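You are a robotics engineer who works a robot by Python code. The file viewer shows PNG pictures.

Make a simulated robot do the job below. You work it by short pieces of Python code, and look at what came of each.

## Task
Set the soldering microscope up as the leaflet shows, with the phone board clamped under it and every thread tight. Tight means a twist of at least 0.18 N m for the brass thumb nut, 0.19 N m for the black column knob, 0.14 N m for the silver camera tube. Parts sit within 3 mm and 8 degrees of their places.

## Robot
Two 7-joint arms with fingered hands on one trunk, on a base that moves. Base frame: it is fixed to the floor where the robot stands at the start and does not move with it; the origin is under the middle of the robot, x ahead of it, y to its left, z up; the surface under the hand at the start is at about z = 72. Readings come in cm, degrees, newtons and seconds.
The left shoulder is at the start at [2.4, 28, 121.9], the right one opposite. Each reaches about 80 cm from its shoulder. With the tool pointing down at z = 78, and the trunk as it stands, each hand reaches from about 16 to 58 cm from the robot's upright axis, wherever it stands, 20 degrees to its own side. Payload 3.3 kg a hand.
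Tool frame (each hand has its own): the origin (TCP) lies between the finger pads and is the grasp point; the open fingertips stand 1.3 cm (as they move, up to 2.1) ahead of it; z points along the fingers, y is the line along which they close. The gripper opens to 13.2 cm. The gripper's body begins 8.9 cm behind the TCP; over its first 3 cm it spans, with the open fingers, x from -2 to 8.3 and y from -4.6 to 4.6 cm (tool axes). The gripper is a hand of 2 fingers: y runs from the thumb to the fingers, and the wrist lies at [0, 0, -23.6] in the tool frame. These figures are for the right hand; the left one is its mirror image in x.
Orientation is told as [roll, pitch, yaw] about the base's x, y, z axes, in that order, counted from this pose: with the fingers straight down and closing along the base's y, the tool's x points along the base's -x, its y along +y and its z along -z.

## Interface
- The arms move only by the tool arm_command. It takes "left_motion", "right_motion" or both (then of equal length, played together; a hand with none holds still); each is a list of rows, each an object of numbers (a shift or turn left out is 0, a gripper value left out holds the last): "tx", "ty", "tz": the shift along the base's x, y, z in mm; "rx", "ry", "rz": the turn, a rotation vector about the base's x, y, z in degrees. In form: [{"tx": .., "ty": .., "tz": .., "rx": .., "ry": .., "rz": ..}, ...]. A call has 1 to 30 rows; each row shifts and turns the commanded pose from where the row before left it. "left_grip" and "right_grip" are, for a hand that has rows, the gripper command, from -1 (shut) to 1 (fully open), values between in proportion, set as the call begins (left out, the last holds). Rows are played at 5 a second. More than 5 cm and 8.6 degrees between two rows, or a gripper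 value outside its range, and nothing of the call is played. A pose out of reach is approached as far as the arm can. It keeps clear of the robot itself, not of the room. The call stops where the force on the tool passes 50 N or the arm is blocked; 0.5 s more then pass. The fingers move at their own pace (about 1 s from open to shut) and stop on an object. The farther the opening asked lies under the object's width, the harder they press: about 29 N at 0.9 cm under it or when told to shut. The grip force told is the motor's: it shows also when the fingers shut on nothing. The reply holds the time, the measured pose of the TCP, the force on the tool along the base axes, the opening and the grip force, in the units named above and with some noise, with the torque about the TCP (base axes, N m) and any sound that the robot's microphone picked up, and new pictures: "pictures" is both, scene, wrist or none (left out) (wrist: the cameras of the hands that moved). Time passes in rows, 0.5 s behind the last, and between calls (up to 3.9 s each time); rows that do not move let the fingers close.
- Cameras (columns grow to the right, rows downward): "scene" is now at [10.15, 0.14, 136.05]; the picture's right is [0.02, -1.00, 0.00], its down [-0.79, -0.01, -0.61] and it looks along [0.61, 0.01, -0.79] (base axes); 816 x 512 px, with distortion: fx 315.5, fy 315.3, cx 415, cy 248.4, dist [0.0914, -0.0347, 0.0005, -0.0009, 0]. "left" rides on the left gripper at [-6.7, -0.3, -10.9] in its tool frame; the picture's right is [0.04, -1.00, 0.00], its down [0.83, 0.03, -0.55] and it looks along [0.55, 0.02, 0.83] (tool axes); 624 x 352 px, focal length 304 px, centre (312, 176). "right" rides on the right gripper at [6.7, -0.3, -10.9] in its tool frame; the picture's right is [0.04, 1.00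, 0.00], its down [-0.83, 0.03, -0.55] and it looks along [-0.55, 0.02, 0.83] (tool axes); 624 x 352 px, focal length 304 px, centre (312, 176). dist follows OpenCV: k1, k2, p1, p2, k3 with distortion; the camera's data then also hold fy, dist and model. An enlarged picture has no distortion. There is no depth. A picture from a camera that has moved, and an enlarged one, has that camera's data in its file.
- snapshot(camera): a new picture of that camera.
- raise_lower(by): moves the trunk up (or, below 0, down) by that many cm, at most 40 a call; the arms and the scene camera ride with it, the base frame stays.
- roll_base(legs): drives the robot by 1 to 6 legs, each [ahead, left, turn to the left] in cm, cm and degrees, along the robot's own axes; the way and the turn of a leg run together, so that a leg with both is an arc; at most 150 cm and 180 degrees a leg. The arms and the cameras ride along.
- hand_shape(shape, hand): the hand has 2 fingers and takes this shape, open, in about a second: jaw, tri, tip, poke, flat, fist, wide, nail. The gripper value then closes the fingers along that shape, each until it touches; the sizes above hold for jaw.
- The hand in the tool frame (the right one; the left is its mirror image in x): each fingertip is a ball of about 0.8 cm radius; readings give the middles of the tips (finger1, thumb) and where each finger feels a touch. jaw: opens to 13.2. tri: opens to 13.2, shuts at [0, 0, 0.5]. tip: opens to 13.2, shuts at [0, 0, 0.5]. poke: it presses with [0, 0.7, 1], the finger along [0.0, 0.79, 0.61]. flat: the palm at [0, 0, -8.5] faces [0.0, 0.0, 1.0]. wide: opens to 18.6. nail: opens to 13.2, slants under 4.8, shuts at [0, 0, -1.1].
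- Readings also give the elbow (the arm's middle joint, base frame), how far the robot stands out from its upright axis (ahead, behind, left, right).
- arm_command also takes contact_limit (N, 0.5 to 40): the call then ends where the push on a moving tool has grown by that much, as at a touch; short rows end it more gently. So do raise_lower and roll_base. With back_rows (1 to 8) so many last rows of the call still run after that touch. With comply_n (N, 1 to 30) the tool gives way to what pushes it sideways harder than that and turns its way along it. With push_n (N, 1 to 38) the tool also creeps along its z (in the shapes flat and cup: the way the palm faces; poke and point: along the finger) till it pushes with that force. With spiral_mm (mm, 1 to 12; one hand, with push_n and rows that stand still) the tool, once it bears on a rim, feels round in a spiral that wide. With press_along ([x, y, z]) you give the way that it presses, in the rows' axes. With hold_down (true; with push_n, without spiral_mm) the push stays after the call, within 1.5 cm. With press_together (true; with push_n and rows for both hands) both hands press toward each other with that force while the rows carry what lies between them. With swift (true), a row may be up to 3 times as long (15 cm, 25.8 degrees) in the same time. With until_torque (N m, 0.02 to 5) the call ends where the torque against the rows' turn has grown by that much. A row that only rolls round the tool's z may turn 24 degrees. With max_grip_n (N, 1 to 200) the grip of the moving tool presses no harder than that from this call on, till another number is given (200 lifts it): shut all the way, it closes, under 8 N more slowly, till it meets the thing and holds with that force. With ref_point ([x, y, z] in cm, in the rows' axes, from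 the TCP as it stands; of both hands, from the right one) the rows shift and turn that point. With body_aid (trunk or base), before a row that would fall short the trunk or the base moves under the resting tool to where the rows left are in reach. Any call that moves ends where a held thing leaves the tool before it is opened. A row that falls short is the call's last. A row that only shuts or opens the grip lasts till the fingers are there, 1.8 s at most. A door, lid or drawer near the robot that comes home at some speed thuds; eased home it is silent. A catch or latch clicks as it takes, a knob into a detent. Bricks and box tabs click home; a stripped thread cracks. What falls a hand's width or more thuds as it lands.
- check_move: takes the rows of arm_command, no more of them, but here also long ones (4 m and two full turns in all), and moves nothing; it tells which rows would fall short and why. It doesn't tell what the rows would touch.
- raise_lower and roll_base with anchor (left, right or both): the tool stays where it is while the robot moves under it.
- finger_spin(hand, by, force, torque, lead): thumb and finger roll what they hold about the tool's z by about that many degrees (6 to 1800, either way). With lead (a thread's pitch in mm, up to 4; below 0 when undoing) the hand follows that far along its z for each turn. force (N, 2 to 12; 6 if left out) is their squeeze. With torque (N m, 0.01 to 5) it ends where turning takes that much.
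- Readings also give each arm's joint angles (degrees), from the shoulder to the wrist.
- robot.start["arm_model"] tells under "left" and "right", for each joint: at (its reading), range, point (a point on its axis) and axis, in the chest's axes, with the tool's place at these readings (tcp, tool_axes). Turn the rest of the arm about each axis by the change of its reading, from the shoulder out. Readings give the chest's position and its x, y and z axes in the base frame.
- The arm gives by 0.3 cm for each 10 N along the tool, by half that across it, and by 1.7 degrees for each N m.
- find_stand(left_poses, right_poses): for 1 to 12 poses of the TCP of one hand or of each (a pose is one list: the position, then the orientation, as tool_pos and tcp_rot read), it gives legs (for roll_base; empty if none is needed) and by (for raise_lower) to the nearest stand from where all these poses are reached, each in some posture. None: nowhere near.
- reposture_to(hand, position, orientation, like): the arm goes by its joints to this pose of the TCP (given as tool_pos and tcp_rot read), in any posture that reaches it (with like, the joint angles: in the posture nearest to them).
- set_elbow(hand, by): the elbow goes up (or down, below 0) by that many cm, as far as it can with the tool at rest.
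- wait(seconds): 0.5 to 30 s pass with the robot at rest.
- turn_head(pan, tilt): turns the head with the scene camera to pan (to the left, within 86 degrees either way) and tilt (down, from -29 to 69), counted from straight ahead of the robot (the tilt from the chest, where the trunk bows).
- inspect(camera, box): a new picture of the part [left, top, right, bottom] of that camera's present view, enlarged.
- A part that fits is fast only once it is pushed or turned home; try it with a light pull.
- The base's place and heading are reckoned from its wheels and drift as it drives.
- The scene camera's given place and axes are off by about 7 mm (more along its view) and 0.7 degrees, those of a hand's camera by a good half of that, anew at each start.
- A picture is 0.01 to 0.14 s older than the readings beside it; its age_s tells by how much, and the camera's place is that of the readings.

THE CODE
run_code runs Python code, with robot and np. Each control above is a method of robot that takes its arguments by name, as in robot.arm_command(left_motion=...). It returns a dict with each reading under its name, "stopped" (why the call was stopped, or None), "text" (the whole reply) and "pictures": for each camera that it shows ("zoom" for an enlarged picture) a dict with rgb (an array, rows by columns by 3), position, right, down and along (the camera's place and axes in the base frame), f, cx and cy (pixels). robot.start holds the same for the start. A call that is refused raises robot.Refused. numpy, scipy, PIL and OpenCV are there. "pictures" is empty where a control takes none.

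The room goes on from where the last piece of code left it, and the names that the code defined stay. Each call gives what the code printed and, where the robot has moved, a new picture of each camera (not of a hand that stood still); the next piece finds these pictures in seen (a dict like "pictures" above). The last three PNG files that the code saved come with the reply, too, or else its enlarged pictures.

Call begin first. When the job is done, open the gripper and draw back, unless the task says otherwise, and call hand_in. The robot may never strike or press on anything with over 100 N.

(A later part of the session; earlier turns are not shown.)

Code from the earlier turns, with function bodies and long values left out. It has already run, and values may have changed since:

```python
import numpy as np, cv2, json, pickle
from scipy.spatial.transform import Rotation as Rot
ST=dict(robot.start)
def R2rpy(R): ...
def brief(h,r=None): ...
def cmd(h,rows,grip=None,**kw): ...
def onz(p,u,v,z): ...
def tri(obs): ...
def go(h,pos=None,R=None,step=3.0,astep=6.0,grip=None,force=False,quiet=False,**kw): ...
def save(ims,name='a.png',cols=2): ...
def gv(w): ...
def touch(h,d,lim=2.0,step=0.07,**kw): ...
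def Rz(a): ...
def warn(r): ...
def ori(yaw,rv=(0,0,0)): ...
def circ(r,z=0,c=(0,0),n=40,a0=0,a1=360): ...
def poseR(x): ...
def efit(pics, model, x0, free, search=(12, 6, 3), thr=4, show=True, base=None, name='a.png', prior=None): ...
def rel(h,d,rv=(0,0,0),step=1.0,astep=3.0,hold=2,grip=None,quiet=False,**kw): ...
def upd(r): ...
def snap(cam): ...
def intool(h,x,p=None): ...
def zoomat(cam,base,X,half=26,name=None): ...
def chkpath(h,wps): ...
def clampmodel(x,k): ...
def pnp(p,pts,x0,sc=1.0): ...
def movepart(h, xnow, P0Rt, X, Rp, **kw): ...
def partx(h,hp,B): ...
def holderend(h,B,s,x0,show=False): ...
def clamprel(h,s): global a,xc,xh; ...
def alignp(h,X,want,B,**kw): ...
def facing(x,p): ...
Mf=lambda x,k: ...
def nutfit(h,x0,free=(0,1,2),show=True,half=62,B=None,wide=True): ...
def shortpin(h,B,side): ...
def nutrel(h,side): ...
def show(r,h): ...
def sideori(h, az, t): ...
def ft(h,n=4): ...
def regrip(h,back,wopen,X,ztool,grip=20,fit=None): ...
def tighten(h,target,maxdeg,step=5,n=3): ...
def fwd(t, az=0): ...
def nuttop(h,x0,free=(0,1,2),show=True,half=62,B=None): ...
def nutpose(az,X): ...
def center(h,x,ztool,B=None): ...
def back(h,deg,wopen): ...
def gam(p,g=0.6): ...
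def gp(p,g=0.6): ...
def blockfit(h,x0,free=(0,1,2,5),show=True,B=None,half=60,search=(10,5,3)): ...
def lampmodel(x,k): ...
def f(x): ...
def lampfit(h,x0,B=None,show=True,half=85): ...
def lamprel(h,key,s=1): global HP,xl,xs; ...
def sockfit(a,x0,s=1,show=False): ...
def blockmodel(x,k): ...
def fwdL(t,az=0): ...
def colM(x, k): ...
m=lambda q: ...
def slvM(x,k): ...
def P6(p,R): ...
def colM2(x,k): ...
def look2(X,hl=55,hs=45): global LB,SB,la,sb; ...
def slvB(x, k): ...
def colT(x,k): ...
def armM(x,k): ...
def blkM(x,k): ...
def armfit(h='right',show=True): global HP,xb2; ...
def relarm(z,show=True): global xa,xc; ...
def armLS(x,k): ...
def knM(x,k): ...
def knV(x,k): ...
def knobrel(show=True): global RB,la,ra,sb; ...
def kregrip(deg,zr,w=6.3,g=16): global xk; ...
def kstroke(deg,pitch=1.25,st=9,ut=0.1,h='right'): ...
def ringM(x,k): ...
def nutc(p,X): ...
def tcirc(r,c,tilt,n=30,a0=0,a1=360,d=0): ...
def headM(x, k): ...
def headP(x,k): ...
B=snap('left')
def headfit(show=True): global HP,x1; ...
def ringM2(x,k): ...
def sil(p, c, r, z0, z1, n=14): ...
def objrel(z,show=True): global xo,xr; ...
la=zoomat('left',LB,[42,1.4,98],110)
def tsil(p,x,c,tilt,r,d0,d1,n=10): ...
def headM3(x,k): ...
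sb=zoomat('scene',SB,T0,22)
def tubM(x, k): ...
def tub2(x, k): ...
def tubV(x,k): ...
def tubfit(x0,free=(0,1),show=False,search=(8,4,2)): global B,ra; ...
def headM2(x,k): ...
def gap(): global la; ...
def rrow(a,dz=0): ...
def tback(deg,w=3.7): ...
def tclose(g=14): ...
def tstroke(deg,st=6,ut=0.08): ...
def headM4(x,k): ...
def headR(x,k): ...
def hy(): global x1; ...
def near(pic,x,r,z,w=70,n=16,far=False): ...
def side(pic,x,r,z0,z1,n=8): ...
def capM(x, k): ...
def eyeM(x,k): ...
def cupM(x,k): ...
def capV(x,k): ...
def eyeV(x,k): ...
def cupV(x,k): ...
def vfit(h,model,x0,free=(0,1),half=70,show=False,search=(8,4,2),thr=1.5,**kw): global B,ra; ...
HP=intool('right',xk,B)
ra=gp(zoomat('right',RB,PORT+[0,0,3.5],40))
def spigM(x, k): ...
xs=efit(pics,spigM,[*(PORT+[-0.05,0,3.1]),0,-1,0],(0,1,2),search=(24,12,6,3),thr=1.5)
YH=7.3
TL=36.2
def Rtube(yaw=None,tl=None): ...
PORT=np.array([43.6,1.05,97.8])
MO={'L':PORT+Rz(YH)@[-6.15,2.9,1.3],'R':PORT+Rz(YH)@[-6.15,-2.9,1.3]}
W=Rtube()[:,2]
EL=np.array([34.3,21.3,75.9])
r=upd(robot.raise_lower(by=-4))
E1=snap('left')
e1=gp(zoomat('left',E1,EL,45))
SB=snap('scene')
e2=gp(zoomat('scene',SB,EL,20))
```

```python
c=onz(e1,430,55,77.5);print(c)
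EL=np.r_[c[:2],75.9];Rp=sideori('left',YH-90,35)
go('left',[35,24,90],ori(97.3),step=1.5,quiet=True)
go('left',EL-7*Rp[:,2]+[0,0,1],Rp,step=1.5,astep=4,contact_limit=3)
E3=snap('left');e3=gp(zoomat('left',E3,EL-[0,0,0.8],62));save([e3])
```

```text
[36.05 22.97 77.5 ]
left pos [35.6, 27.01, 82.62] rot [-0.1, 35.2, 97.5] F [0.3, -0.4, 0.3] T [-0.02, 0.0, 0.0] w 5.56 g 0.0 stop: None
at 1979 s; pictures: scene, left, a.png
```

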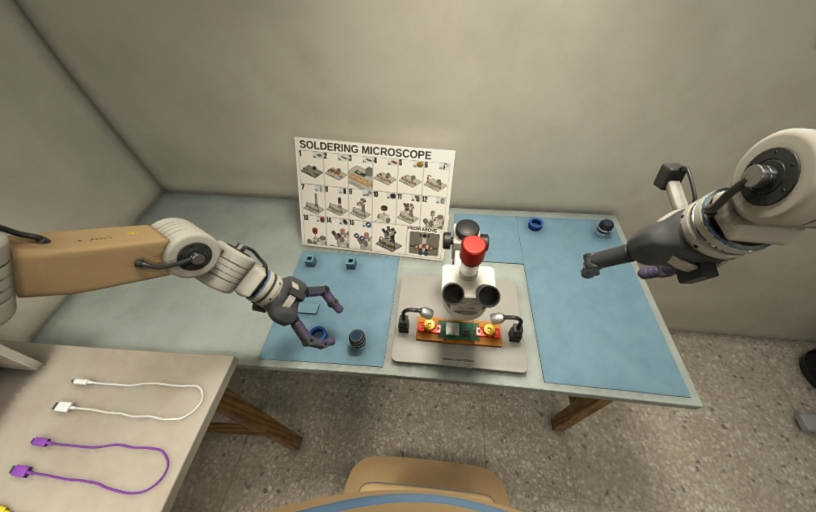

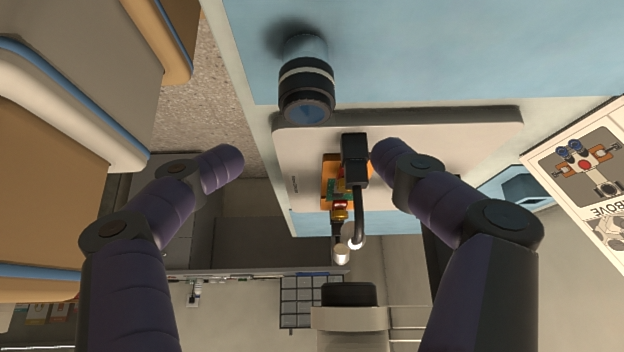

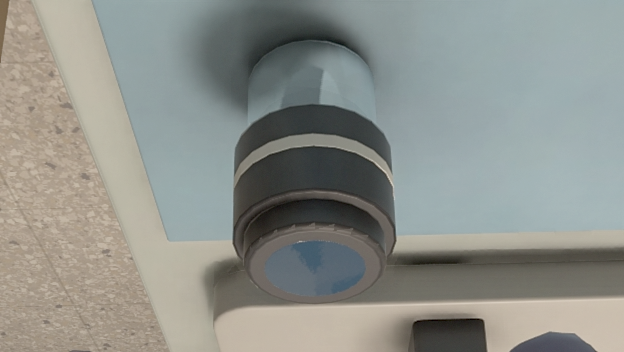

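```python
X,e=tri([(e1,430,55),(e3,315,268)]);print(X,e)
pics=[e1,e3]
def eyeM(x,k):
    rl,r2,hb0,hb1,h2,r3,H,r1=x[6:14];p=pics[k]
    if k==0: return np.vstack([circ(rl,0,n=30),circ(r2,-0.8,n=30)])
    return np.vstack([circ(rl,0,n=24),near(p,x,r2,-hb0),near(p,x,r2,-hb1),near(p,x,r2,-h2),side(p,x,r2,-h2+.2,-1.0),side(p,x,r3,-H+.3,-h2-0.7,5),near(p,x,r3,-H+.1),near(p,x,r1,-0.12,80,far=True)])
ED=efit(pics,eyeM,[*X,0,0,0,1.1,1.82,2.05,2.35,3.0,1.5,X[2]-72.5,1.5],(0,1,2,6,7,8,9,10,11,12,13),search=(5,4,3,2),thr=1.5)
print(ED[2]-ED[[8,9,10,12]])
```

```text
[36.04 22.98 77.6 ] [0.0031408070464953542, 0.003140807046486413]
efit [36.03 23.   77.65  0.    0.    0.    1.09  1.8   2.15  2.15  2.92  1.5   5.12  1.54] n 162 med 0.26 inl 0.98
[75.5  75.5  74.73 72.53]
at 1979 s; pictures: a.png
```

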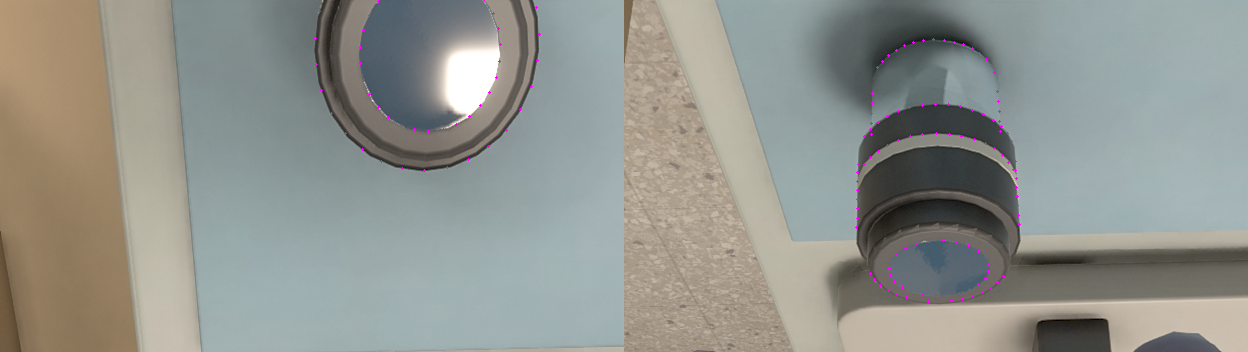

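```python
def eyeS(x,k):
    p=ra;H=5.12
    return np.vstack([circ(1.09,0,n=24),near(p,x,1.8,-2.15),near(p,x,1.8,-1.87),near(p,x,1.8,-2.92),side(p,x,1.8,-2.7,-1.0),side(p,x,1.49,-H+.3,-3.5,6),near(p,x,1.49,-H+.1),near(p,x,1.54,-0.12,80,far=True)])
def gripat(h,model,x,zoff,half=95,g=15,zfree=False):
    global HP
    for i in range(3):
        x=vfit(h,model,x,half=half,search=(6,4,2),show=None);G=x[:3]+[0,0,zoff];P0,Rt=B['tool'];d=G-(P0+Rt@np.array([0,-0.03,0.45]));print(x[:3],d)
        if np.linalg.norm(d)>0.1: rel(h,d*(1 if i==0 else 0.7),step=0.4,contact_limit=2.5,quiet=True)
        else: break
    return x
G=np.r_[ED[:2],75.85]
alignp('left',G+[0,0,2.5],[0,-0.03,0.45],E3,step=0.8,contact_limit=2.5,grip=gv(5.2))
xe=gripat('left',eyeS,ED[:6],-1.8)
save(efit.ov)
```

```text
left pos [35.97, 23.22, 78.47] rot [-0.1, 35.0, 97.4] F [-0.6, 0.7, 0.1] T [-0.02, 0.02, -0.01] w 5.12 g 0.1 stop: None
 in tool [-0.36 -0.02  0.76]
[35.97 23.05 77.65] [-0.02  0.11 -2.26]
 in tool [ 1.2   0.16 -0.97]
[35.86 23.05 77.65] [-0.17 -0.19  0.05]
 in tool [ 1.11  0.01 -0.92]
[35.91 23.01 77.65] [-0.03 -0.12 -0.04]
at 1986 s; pictures: scene, left, a.png
```

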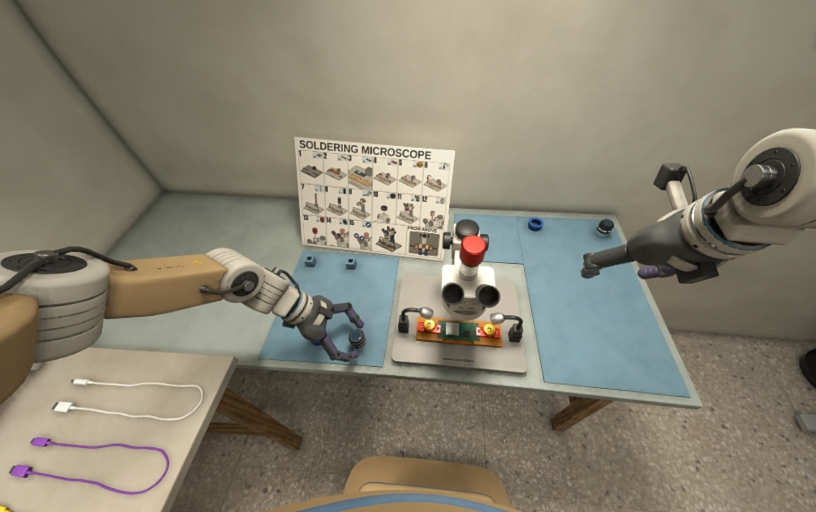

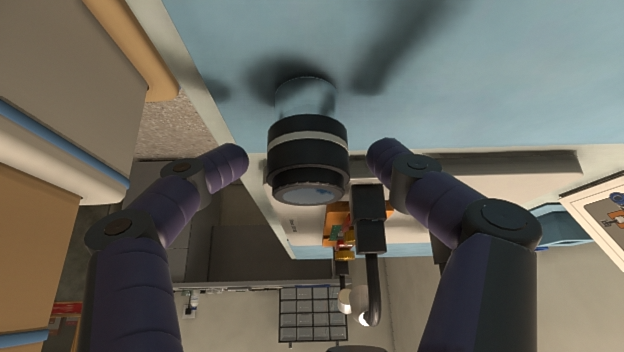

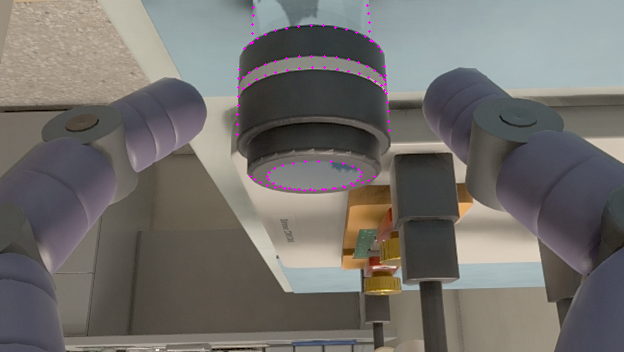

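```python
def hfit(h,model,free=(0,1,2),half=100,show=False,cz=-2.5,search=(6,4,2),prior=None):
    global B,ra
    B=snap(h);x0=partx(h,HPS[h],B);ra=gp(zoomat(h,B,x0[:3]+poseR(x0)@[0,0,cz],half))
    x=efit([ra],model,x0,free,search=search,thr=1.5,show=show,prior=prior);HPS[h]=intool(h,x,B);print(' in tool',HPS[h][0],'axis',HPS[h][1][:,2]);return x
HPS={}
r=cmd('left',[{'tx':0}]*10,-1,max_grip_n=3);brief('left');print(ST['left_fingertips'])
r=cmd('left',[{'tx':0}]*4,-1,max_grip_n=16);brief('left')
HPS['left']=intool('left',xe,snap('left'));xe=hfit('left',eyeS,(0,1))
rel('left',[0,0,3],step=0.4,contact_limit=4);print(ft('left',3))
xe=hfit('left',eyeS,(0,1,2,3,4),show=True)
```

```text
left pos [35.86, 23.33, 76.15] rot [-0.1, 35.0, 97.4] F [0.8, 0.3, -0.2] T [-0.01, -0.04, 0.02] w 3.23 g 2.5 stop: None
[[0.01, 2.37, 0.51], [0.01, -2.6, 0.45]]
left pos [35.85, 23.33, 76.14] rot [-0.1, 35.0, 97.4] F [0.2, 1.2, 0.6] T [0.01, 0.01, 0.02] w 3.12 g 15.9 stop: None
efit [35.96 23.16 77.65  0.   -0.    0.  ] n 130 med 0.67 inl 0.82
 in tool [ 0.96 -0.02 -1.27] axis [ 0.57 -0.   -0.82]
left pos [35.99, 23.05, 79.22] rot [-0.1, 35.0, 97.4] F [-0.5, 0.8, 0.2] T [0.02, -0.01, 0.02] w 3.12 g 16.0 stop: None
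(array([ 0.43, -0.5 , -0.47]), array([ 0.01, -0.01, -0.02]))
efit [35.86 23.04 80.74 -1.62 -0.86 -0.03] n 131 med 0.67 inl 0.82
 in tool [ 0.98  0.   -1.24] axis [ 0.55  0.01 -0.84]
at 1993 s; pictures: scene, left, a.png
```

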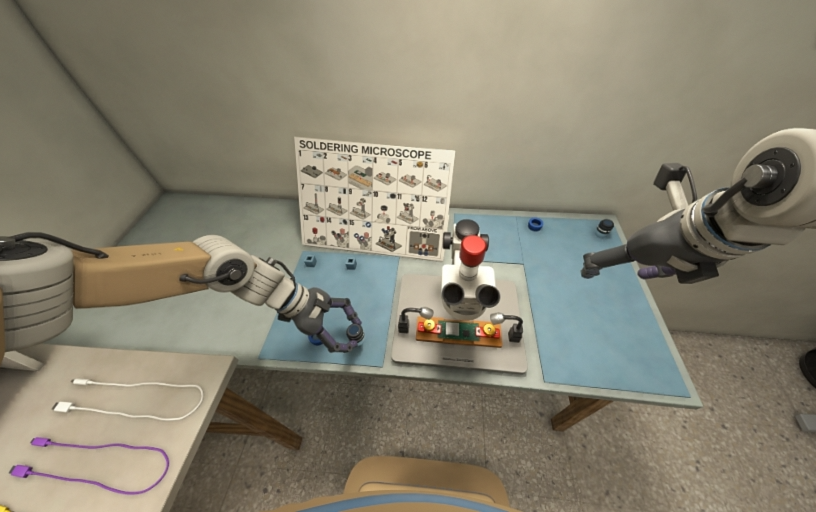

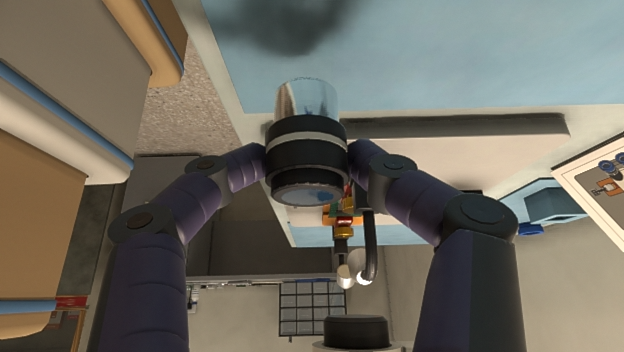

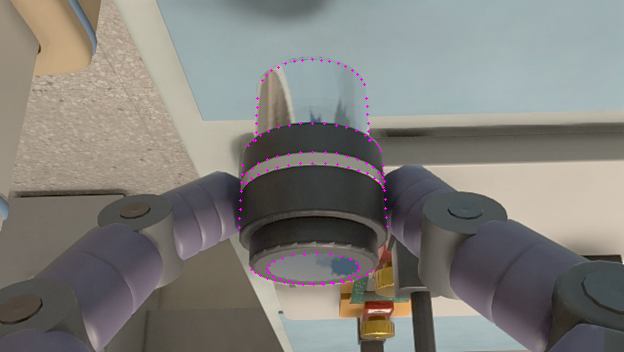

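```python
go('right',[40,-24,106],ori(130),step=1.5,astep=5,grip=1)
go('right',[39.8,-19,99],sideori('right',97.3,45),step=1.5,astep=4,contact_limit=3)
rel('left',[0,2,14],step=1.2,quiet=True)
go('left',[35,20,102],Rp,step=1.5)
def mouths(x0,cams=('scene','right','left'),free=(0,1,2,4,5),search=(12,6,3,2)):
    global pics
    X=x0[:3]+poseR(x0)@[-5,0,1];pics=[gp(zoomat(c,snap(c),X,{'scene':30,'right':55,'left':70}[c])) for c in cams]
    def M(x,k):
        p=pics[k];c=cams[k];out=[]
        if c=='scene':
            for s in(1,-1): out+=[tcirc(1.86,[-6.15,s*2.9,1.37],35,24),tcirc(1.54,[-6.15,s*2.9,1.37],35,20)]
        else:
            s=1 if c=='left' else -1
            out=[tsil(p,x,[-6.15,s*2.9,1.37],35,1.86,-2.0,-0.2,12),tcirc(1.86,[-6.15,s*2.9,1.37],35,16,s*90-70,s*90+70),side(p,x,1.57,0.3,2.9,10)]
        return np.vstack(out)
    return efit(pics,M,x0,free,search=search,thr=1.5)
xh=mouths(np.r_[PORT+[0.4,0.4,0],0,-1.2,YH],free=(0,1,2),search=(30,16,8,4))
xh=mouths(xh,search=(5,3,2))
```

```text
right pos [40.02, -23.98, 105.83] rot [0.2, -0.1, 130.1] F [-0.2, -0.6, 0.6] T [0.04, -0.01, 0.0] w 13.13 g 0.0 stop: None
right pos [39.82, -18.93, 99.03] rot [-0.2, -44.9, 97.1] F [0.1, -0.1, -0.8] T [0.01, 0.04, 0.0] w 13.13 g 0.1 stop: None
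left pos [35.02, 20.02, 102.08] rot [0.0, 34.9, 97.0] F [0.0, -0.2, -1.7] T [0.0, 0.03, -0.02] w 3.11 g 15.7 stop: None
efit [43.62  1.07 97.94  0.   -1.2   7.3 ] n 196 med 1.5 inl 0.5
efit [43.64  1.04 98.12  0.   -3.02  7.09] n 187 med 0.85 inl 0.77
at 2004 s; pictures: scene, right, left, a.png
```

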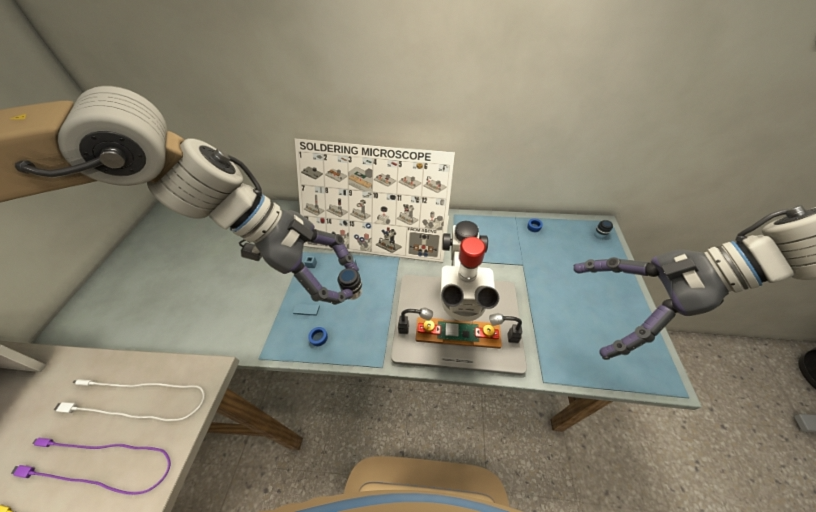

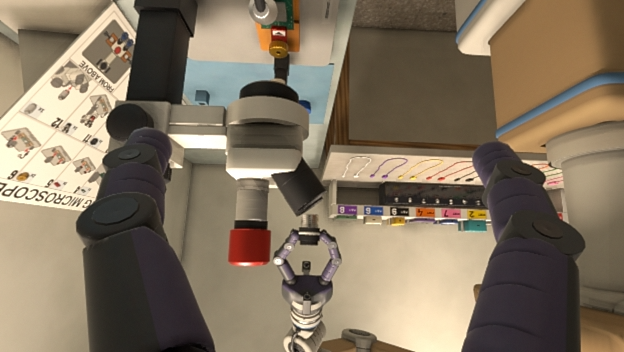

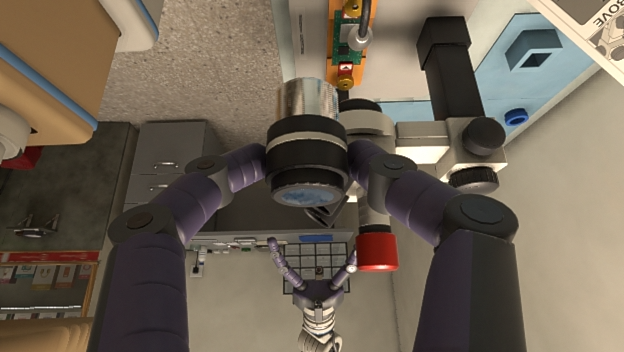

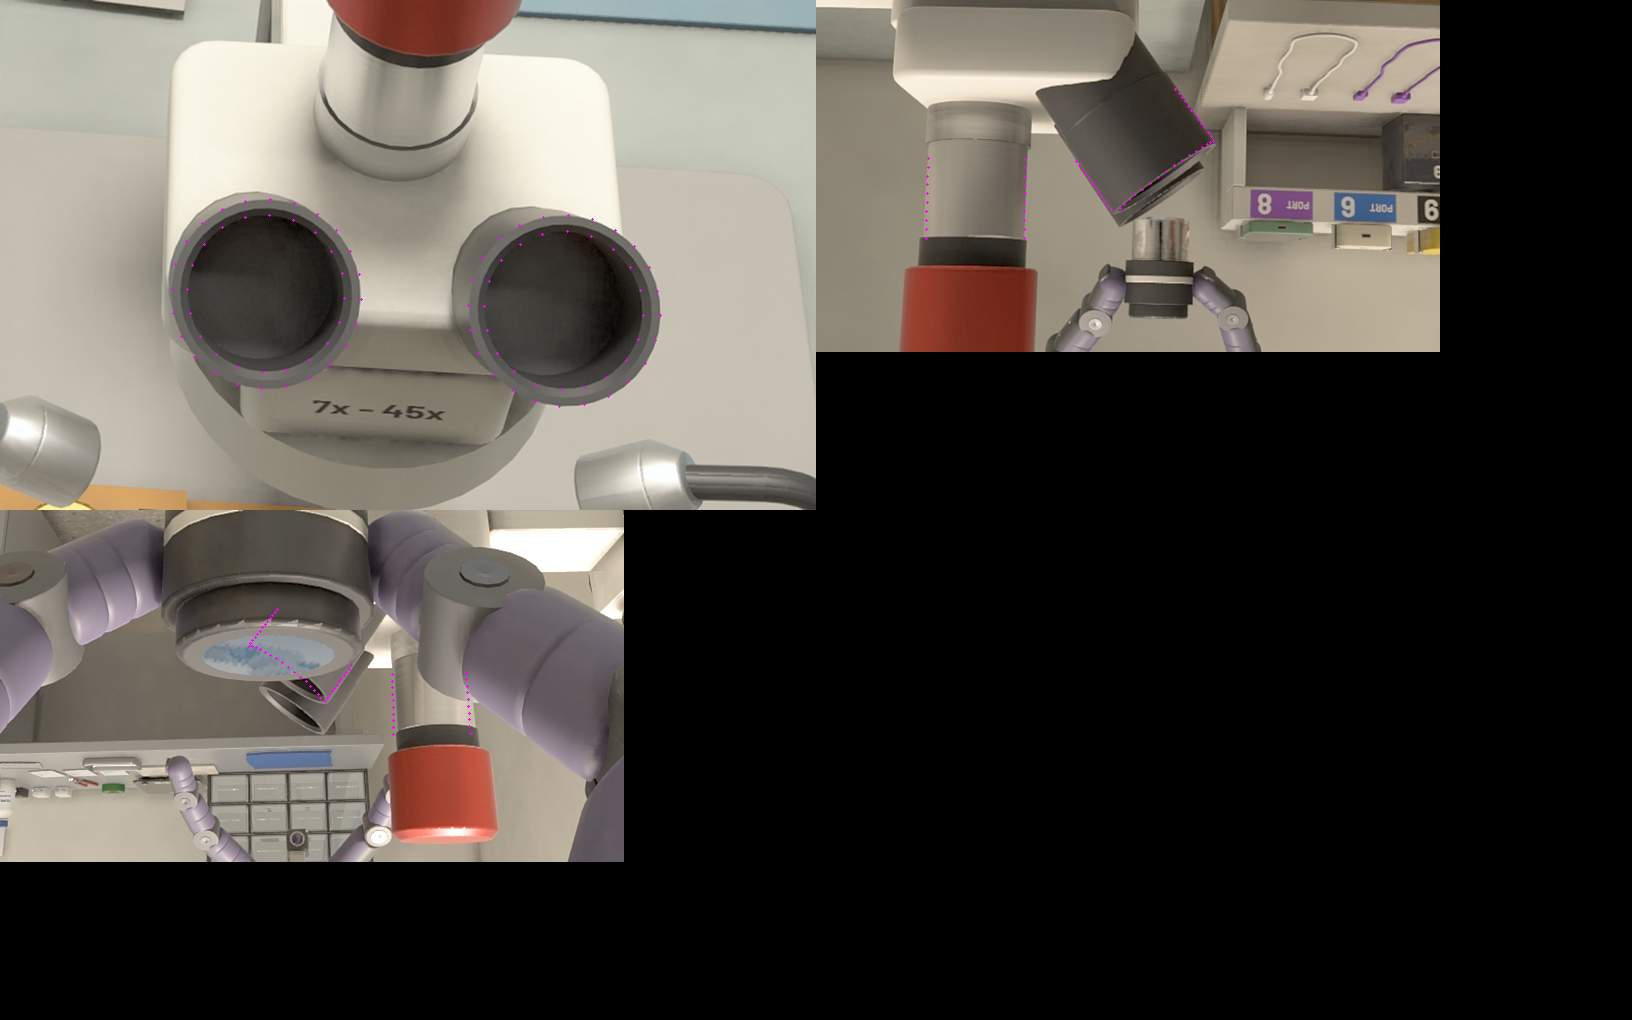

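```python
def tubeM(pp,kinds):
    def M(x,k):
        p=pp[k]
        if kinds[k]=='front': return np.vstack([circ(1.86,0,n=30),circ(1.54,0,n=24)])
        return np.vstack([side(p,x,1.86,-2.0,-0.2,12),near(p,x,1.86,0,70)])
    return M
pp=pics[:2]
xR=efit(pp,tubeM(pp,['front','side']),[*MO['R'],0,-36.2,YH],(0,1,2,4),search=(8,5,3,2),thr=1.5,show=False);ov=efit.ov
xL=efit(pp[:1],tubeM(pp,['front']),[*(xR[:3]+Rz(YH)@[0,5.8,0]),0,xR[4],YH],(0,1),search=(8,5,3,2),thr=1.5,show=False);ov[0]=np.maximum(ov[0],efit.ov[0]);save(ov)
print(np.degrees(np.arctan2(*(xL-xR)[1::-1]))-90,np.linalg.norm((xL-xR)[:3]))
TL=-xR[4];MO={'L':xL[:3].copy(),'R':xR[:3].copy()};W=Rtube()[:,2]
def toolaxis(hp,X,w,Rnom):
    # tool pose that puts the part's origin at X with its axis along w, nearest to Rnom
    a=Rnom@hp[1][:,2];v=np.cross(a,w);Rn=Rot.from_rotvec(v/np.linalg.norm(v)*np.arcsin(np.linalg.norm(v))).as_matrix()@Rnom if np.linalg.norm(v)>1e-6 else Rnom
    return np.array(X)-Rn@hp[0],Rn
Ri=Rtube()@Rz(-YH)@Rp
pT,RT=toolaxis(HPS['left'],MO['L']+(5.12+2)*W,W,Ri);print(pT,R2rpy(RT))
chkpath('left',[(pT+[-1,8,1],RT),(pT,RT),(pT-4.4*W,RT),(pT+[0,4,2],RT)])
```

```text
efit [ 37.82  -2.6   99.17   0.   -37.65   7.3 ] n 93 med 0.68 inl 0.84
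efit [ 37.11   3.15  99.17   0.   -37.65   7.3 ] n 53 med 0.72 inl 0.89
7.071930857369651 5.8028078986926115
[ 33.72   2.85 103.56] [-42.2   26.    75.64]
every row is in reach
at 2004 s; pictures: scene, a.png
```

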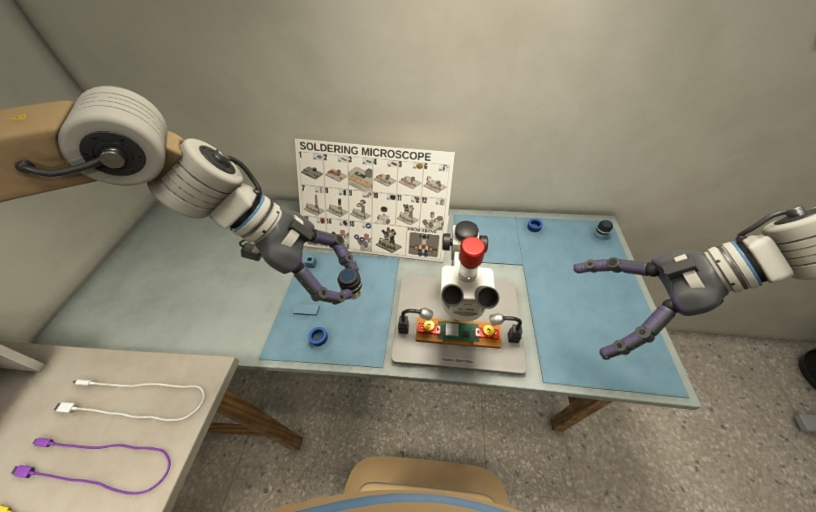

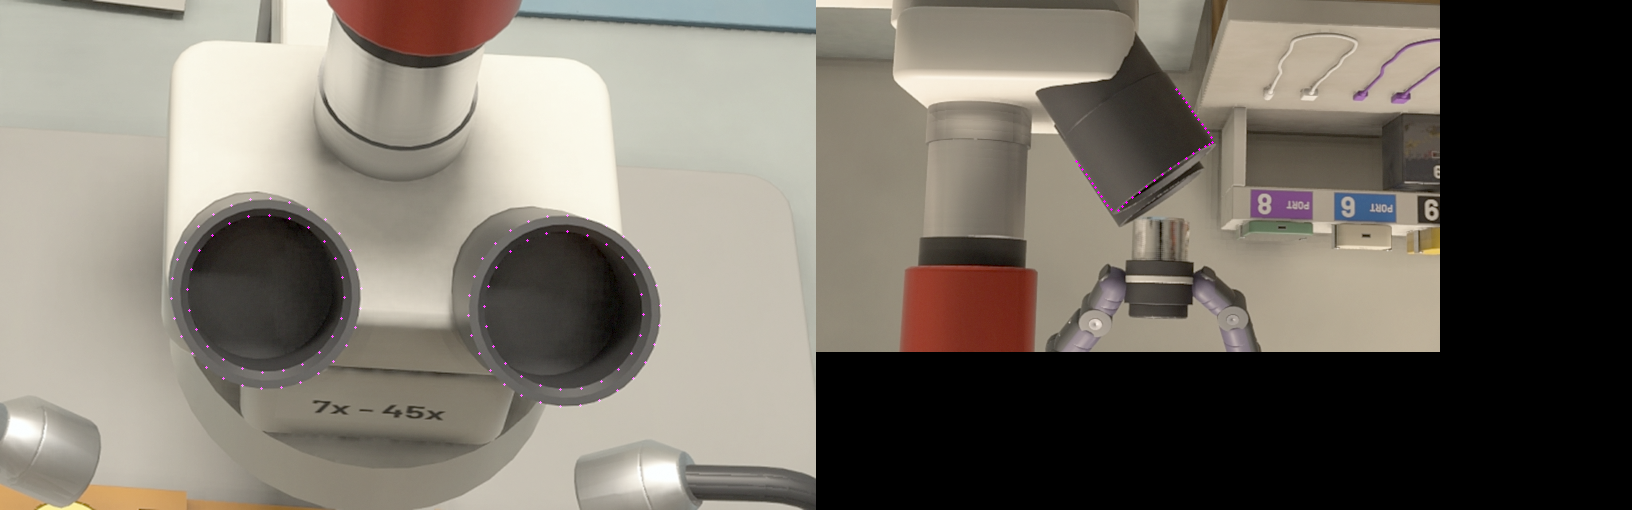

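```python
TL=36.9;W=Rtube()[:,2];Ri=Rtube()@Rz(-YH)@Rp
pT,RT=toolaxis(HPS['left'],MO['L']+(5.12+2)*W,W,Ri)
go('left',pT+[-1,9,1],RT,step=1.2,astep=3)
go('left',pT,RT,step=1.0,contact_limit=2.5)
xe=hfit('left',eyeS,(0,1,2,3,4),show=False,half=120,cz=-4.5);o=efit.ov
pp=[ra];xt=efit(pp,tubeM(pp,['side']),[*MO['L'],0,-TL,YH],(0,1,2,4),search=(12,6,3,2),thr=1.5,show=False,prior={1:0.02})
SB=snap('scene');sb=gp(zoomat('scene',SB,MO['L']+2*W,34));RB=snap('right');rb=gp(zoomat('right',RB,MO['L']+2.5*W,45))
save([np.maximum(o[0],efit.ov[0]),sb,rb])
def erel(xe,xt,L=5.12):
    Rt=poseR(xt);tip=xe[:3]-L*poseR(xe)[:,2];d=Rt.T@(tip-xt[:3]);a=Rt.T@poseR(xe)[:,2];print('tip in tube frame',d,'axis err deg',np.degrees(a[:2]));return d,a
erel(xe,xt)
```

```text
left pos [32.62, 11.75, 104.78] rot [-41.1, 26.4, 76.1] F [0.4, 0.2, 0.2] T [0.01, -0.02, -0.01] w 3.11 g 15.7 stop: None
left pos [34.01, 2.94, 103.59] rot [-41.4, 26.2, 75.7] F [-0.2, 0.6, -2.0] T [-0.01, -0.01, 0.01] w 3.11 g 16.1 stop: None
efit [ 33.19   2.84 104.77   6.03 -36.27   1.22] n 130 med 0.39 inl 0.88
 in tool [ 1.    0.01 -1.13] axis [ 0.58  0.   -0.82]
efit [ 37.29   3.16  99.02   0.   -36.27   7.3 ] n 40 med 0.35 inl 0.88
tip in tube frame [0.13 0.38 1.96] axis err deg [-0.45 -2.01]
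at 2012 s; pictures: scene, left, a.png
```

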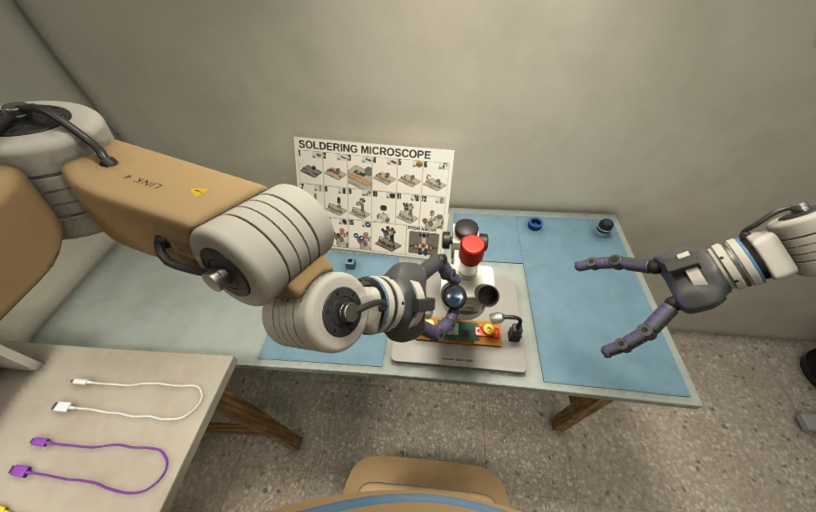

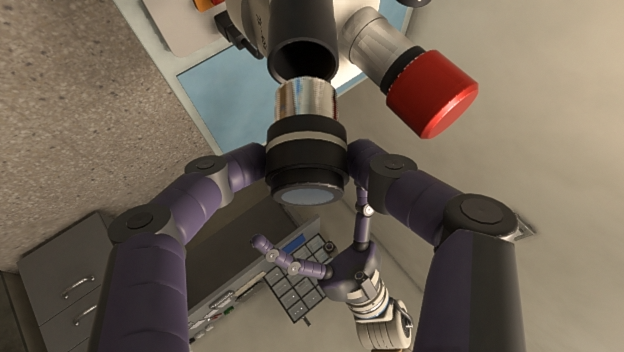

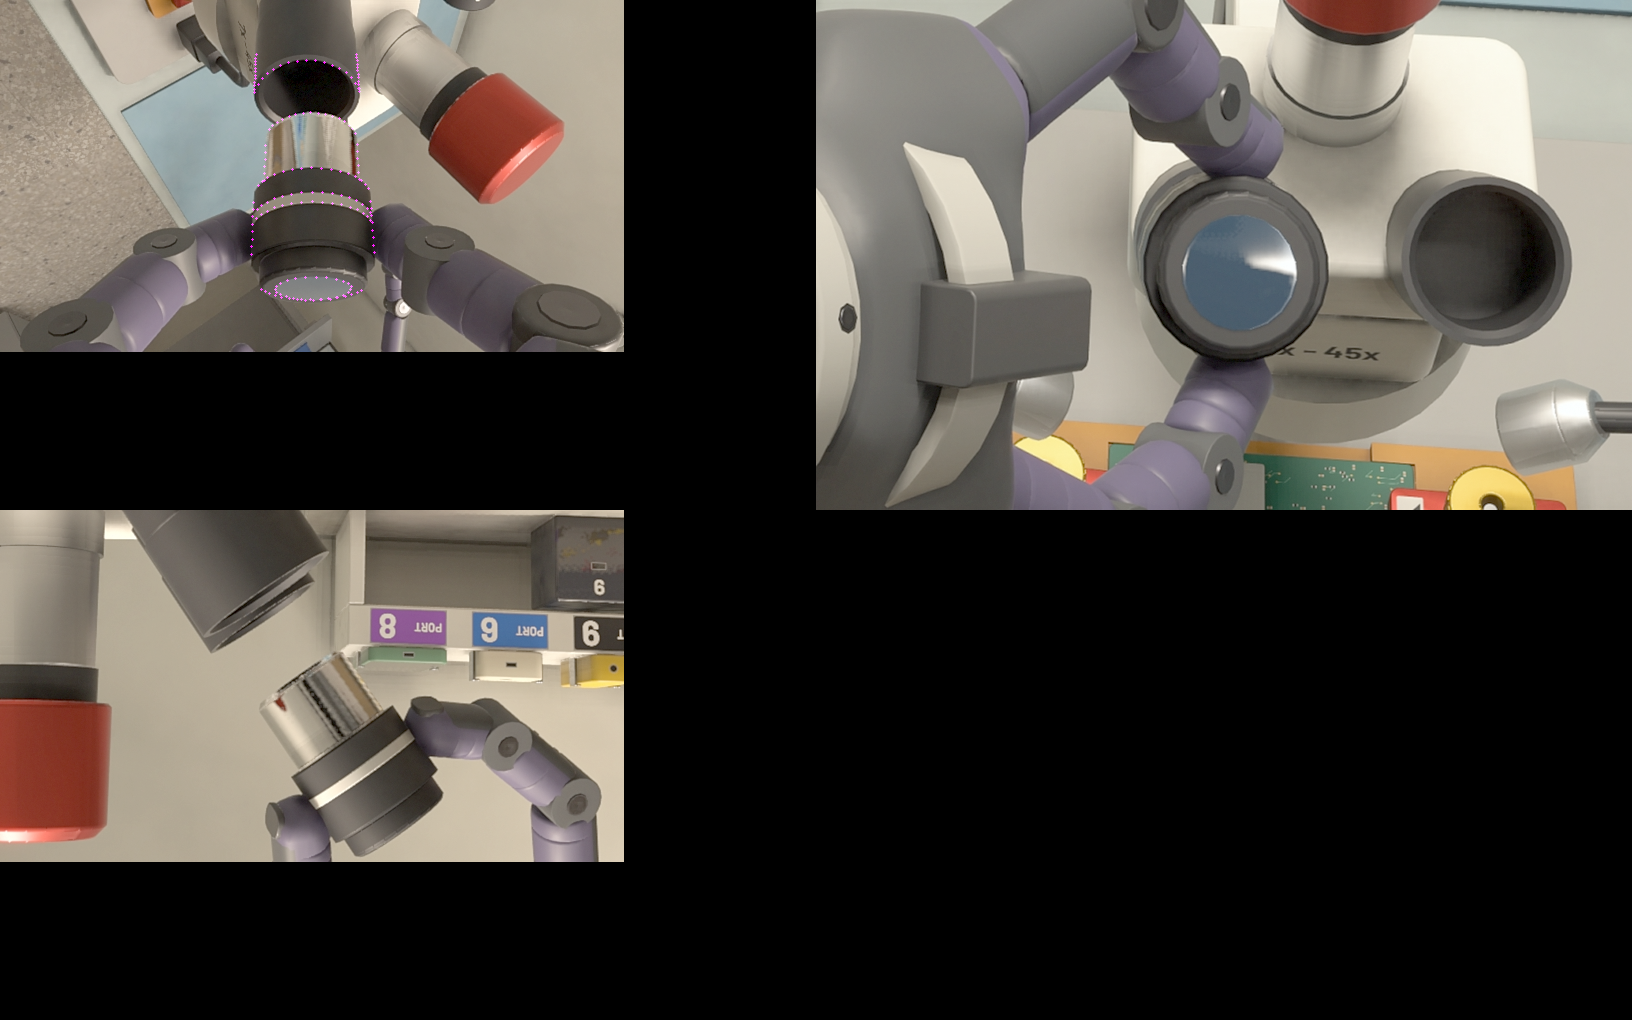

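```python
def lensM(x,k): return np.vstack([circ(1.09,0,n=30),circ(1.8,-0.85,n=30,a0=20,a1=160),circ(1.8,-0.85,n=30,a0=200,a1=340)])
def insrel(h,key,other,partS,partF,L,cz=-4.5,otherM=None,oz=0,tgtM=None,tz=0):
    # offsets of the held part's lower end from its seat, in the tube's frame
    global xe,xt,sb
    xe=hfit(h,partS,(0,1,2,3,4),show=None,half=100,cz=cz,prior={3:0.6});o=efit.ov;pp=[ra]
    xt=efit(pp,tgtM or tubeM(pp,['side']),[*(MO[key]+tz*W),0,-TL,YH],(0,1,2,4),search=(8,5,3,2),thr=1.5,show=None,prior={1:0.02,4:0.3});o=np.maximum(o[0],efit.ov[0])
    d,a=erel(xe,xt,L)
    SB=snap('scene');sb=gp(zoomat('scene',SB,(MO['L']+MO['R'])/2+2*W,30));pp=[sb]
    xo=efit(pp,otherM or tubeM(pp,['front']),[*(MO[other]+oz*W),0,-TL,YH],(0,1),search=(12,6,3,2),thr=1.5,show=None);o2=efit.ov[0]
    Rt=Rtube();own=xo[:3]+(MO[key]-MO[other])+(tz-oz)*W
    x0=np.r_[own+Rt@(d+L*a),0,-TL,YH]
    xs=efit(pp,partF,x0,(0,1),search=(20,10,5,2),thr=1.5,show=None);o2=np.maximum(o2,efit.ov[0])
    ds=Rt.T@(xs[:3]-own)-L*a;print('scene: tip',ds)
    save([o,o2]);return d,a,ds
def corr(h,dx,dy,dz,a,L0,**kw):
    # shift the tip by (dx,dy,dz) in the tube frame and take out the axis error a; L0: tip's distance from the TCP along the axis
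    Rt=Rtube();rv=np.degrees(Rt@np.cross(a,[0,0,1]));tip=-L0*W
    d=Rt@np.array([dx,dy,dz])-np.cross(np.radians(rv),tip)
    return rel(h,d,rv,step=0.25,astep=0.6,contact_limit=2,**kw)
d,a,ds=insrel('left','L','R',eyeS,lensM,5.12)
```

```text
in tool [ 1.    0.   -1.14] axis [ 0.58  0.01 -0.82]
tip in tube frame [0.17 0.38 1.96] axis err deg [ 0.04 -2.02]
scene: tip [0.17 0.32 1.96]
at 2012 s; pictures: a.png
```

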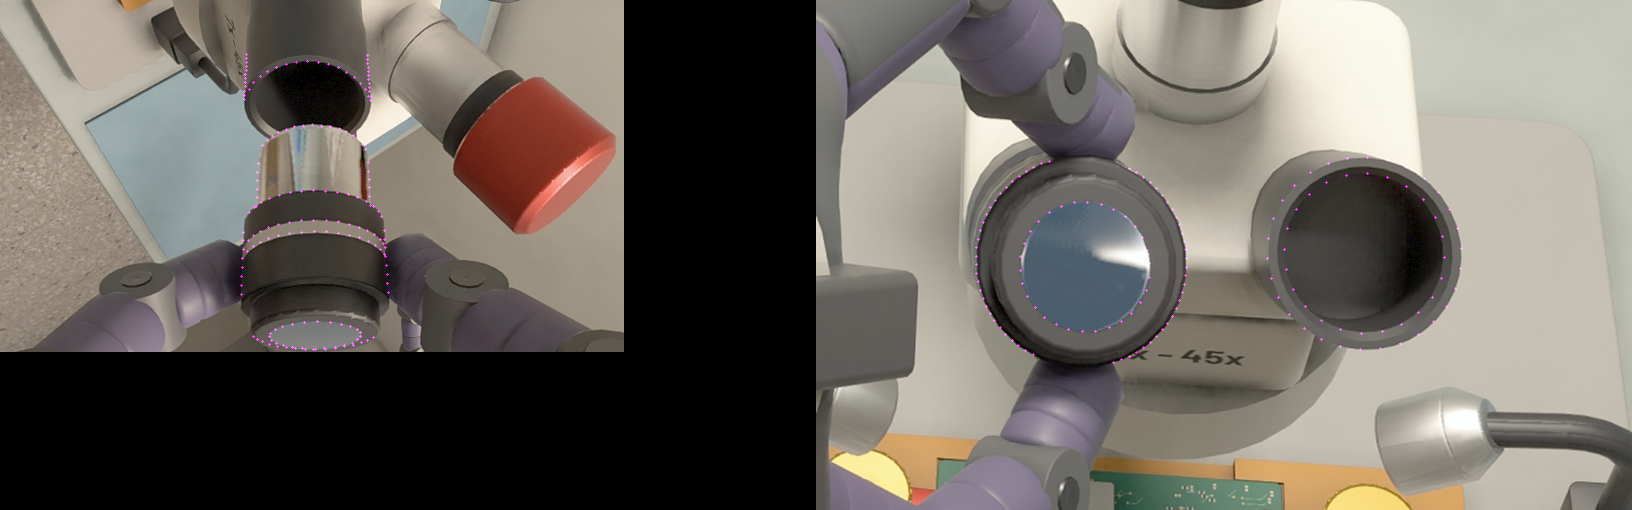

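```python
corr('left',-0.17,-0.33,-1.55,a,3.6)
d,a,ds=insrel('left','L','R',eyeS,lensM,5.12)
```

```text
left pos [35.0, 3.0, 102.15] rot [-42.5, 27.8, 74.2] F [-0.4, -0.4, -1.5] T [0.0, 0.0, 0.02] w 3.11 g 16.1 stop: None
 in tool [ 1.    0.01 -1.14] axis [ 0.58  0.01 -0.81]
tip in tube frame [ 0.01 -0.    0.24] axis err deg [-0.49 -0.22]
scene: tip [0.01 0.01 0.24]
at 2014 s; pictures: scene, left, a.png
```

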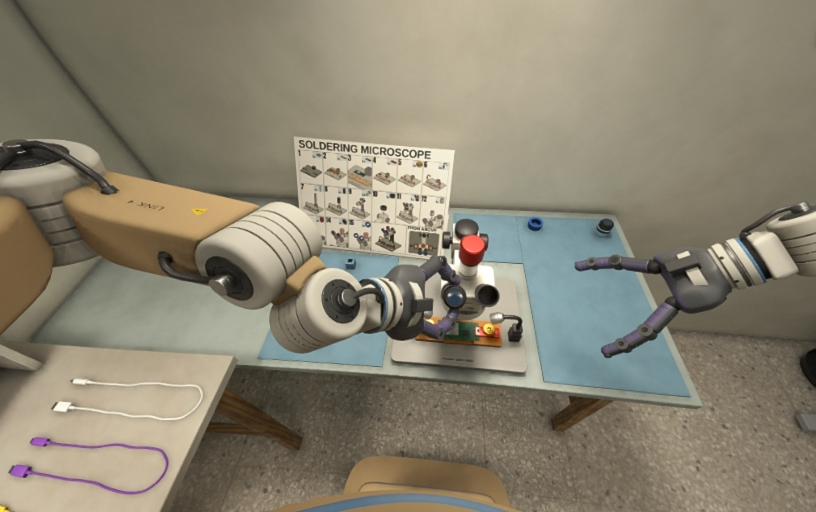

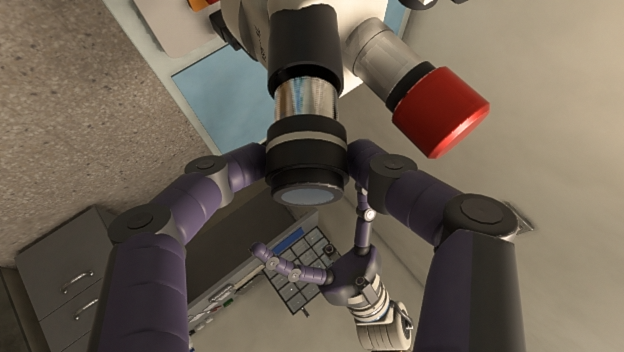

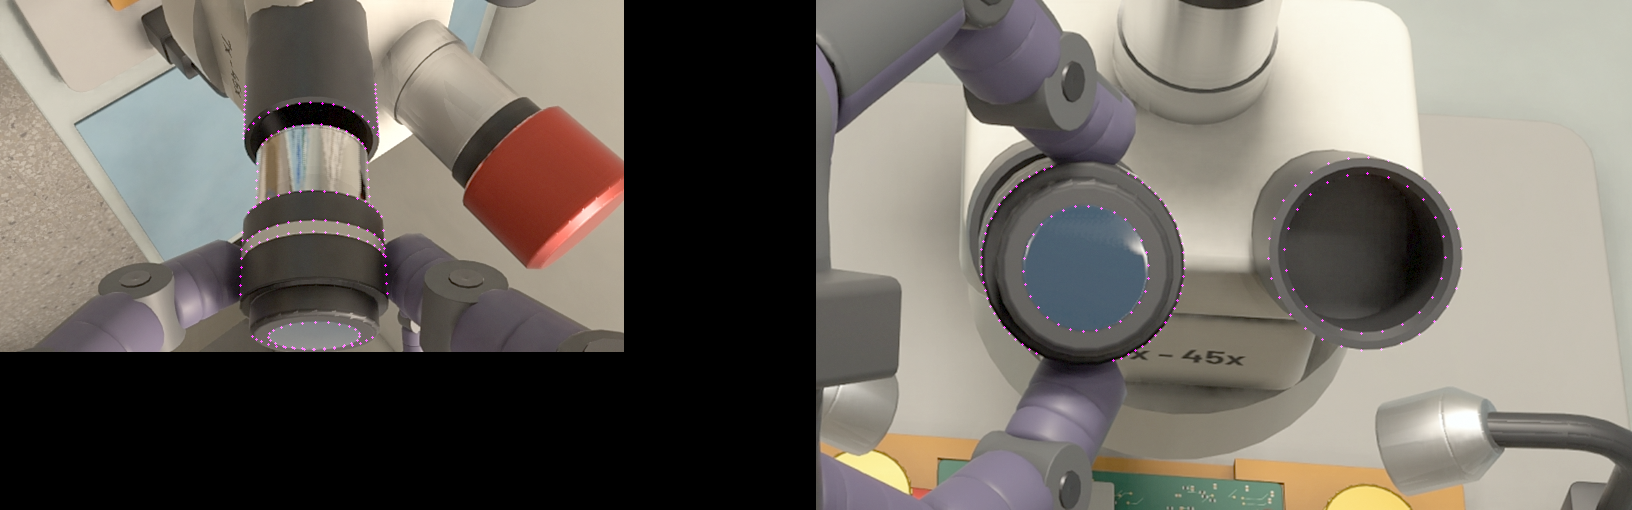

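```python
r=touch('left',-3.0*W,lim=2.5,step=0.06);print(r['stopped']);print(ft('left',3))
B=snap('left');la=gp(zoomat('left',B,MO['L']+0.5*W,80));RB=snap('right');rb=gp(zoomat('right',RB,MO['L']+1*W,40));save([la,rb])
```

```text
left pos [35.25, 2.93, 101.57] rot [-42.5, 27.8, 74.2] F [1.0, 0.4, -1.2] T [0.03, 0.01, 0.03] w 3.11 g 15.7 stop: stopped in row 14 (left hand): the force on the tool changed by as much as was asked; the commanded pose now lies on the row's line, as far along as the tool got
stopped in row 14 (left hand): the force on the tool changed by as much as was asked; the commanded pose now lies on the row's line, as far along as the tool got
(array([-0.07,  0.3 , -0.83]), array([0.01, 0.02, 0.  ]))
at 2018 s; pictures: scene, left, a.png
```

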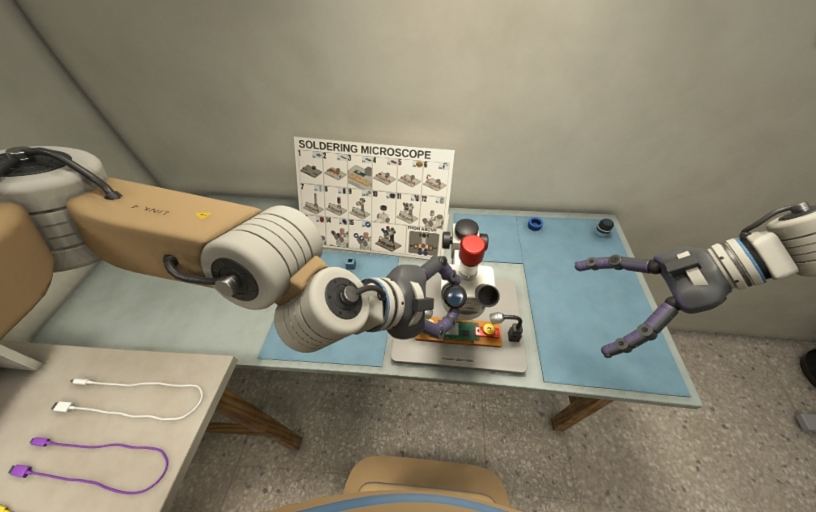

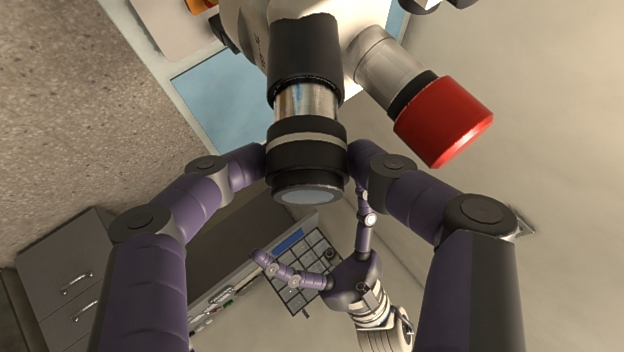

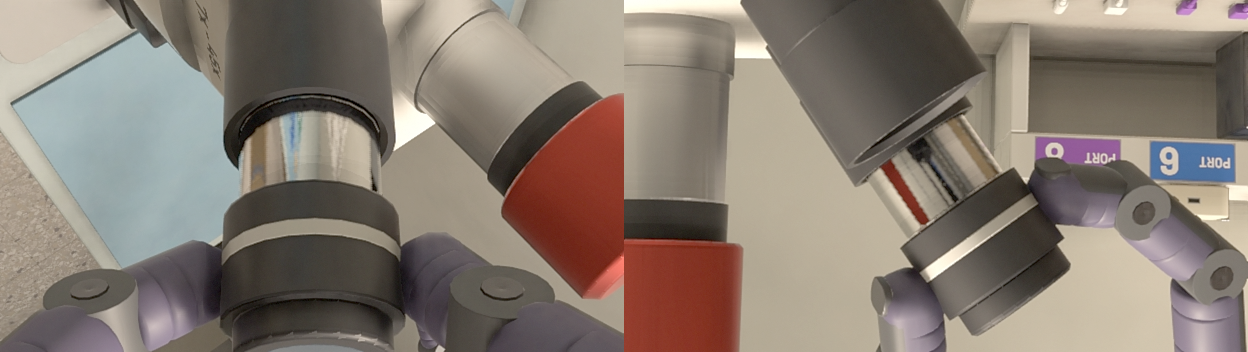

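```python
p0=snap('left')['tool'][0]
r=touch('left',-2.3*W,lim=4,step=0.06);print(r['stopped']);F,T=ft('left',4);print(Rtube().T@F)
B=snap('left');print(Rtube().T@(B['tool'][0]-p0));la=gp(zoomat('left',B,MO['L']+0.5*W,80));RB=snap('right');rb=gp(zoomat('right',RB,MO['L']+1*W,40));save([la,rb])
```

```text
left pos [36.46, 2.94, 100.07] rot [-42.5, 27.8, 74.4] F [-1.4, 0.9, 0.0] T [0.03, 0.03, 0.02] w 3.11 g 15.9 stop: stopped in row 5 (left hand): the force on the tool changed by as much as was asked; the commanded pose now lies on the row's line, as far along as the tool got
stopped in row 5 (left hand): the force on the tool changed by as much as was asked; the commanded pose now lies on the row's line, as far along as the tool got
[-0.9   1.39  1.15]
[ 0.08 -0.12 -1.89]
at 2027 s; pictures: scene, left, a.png
```

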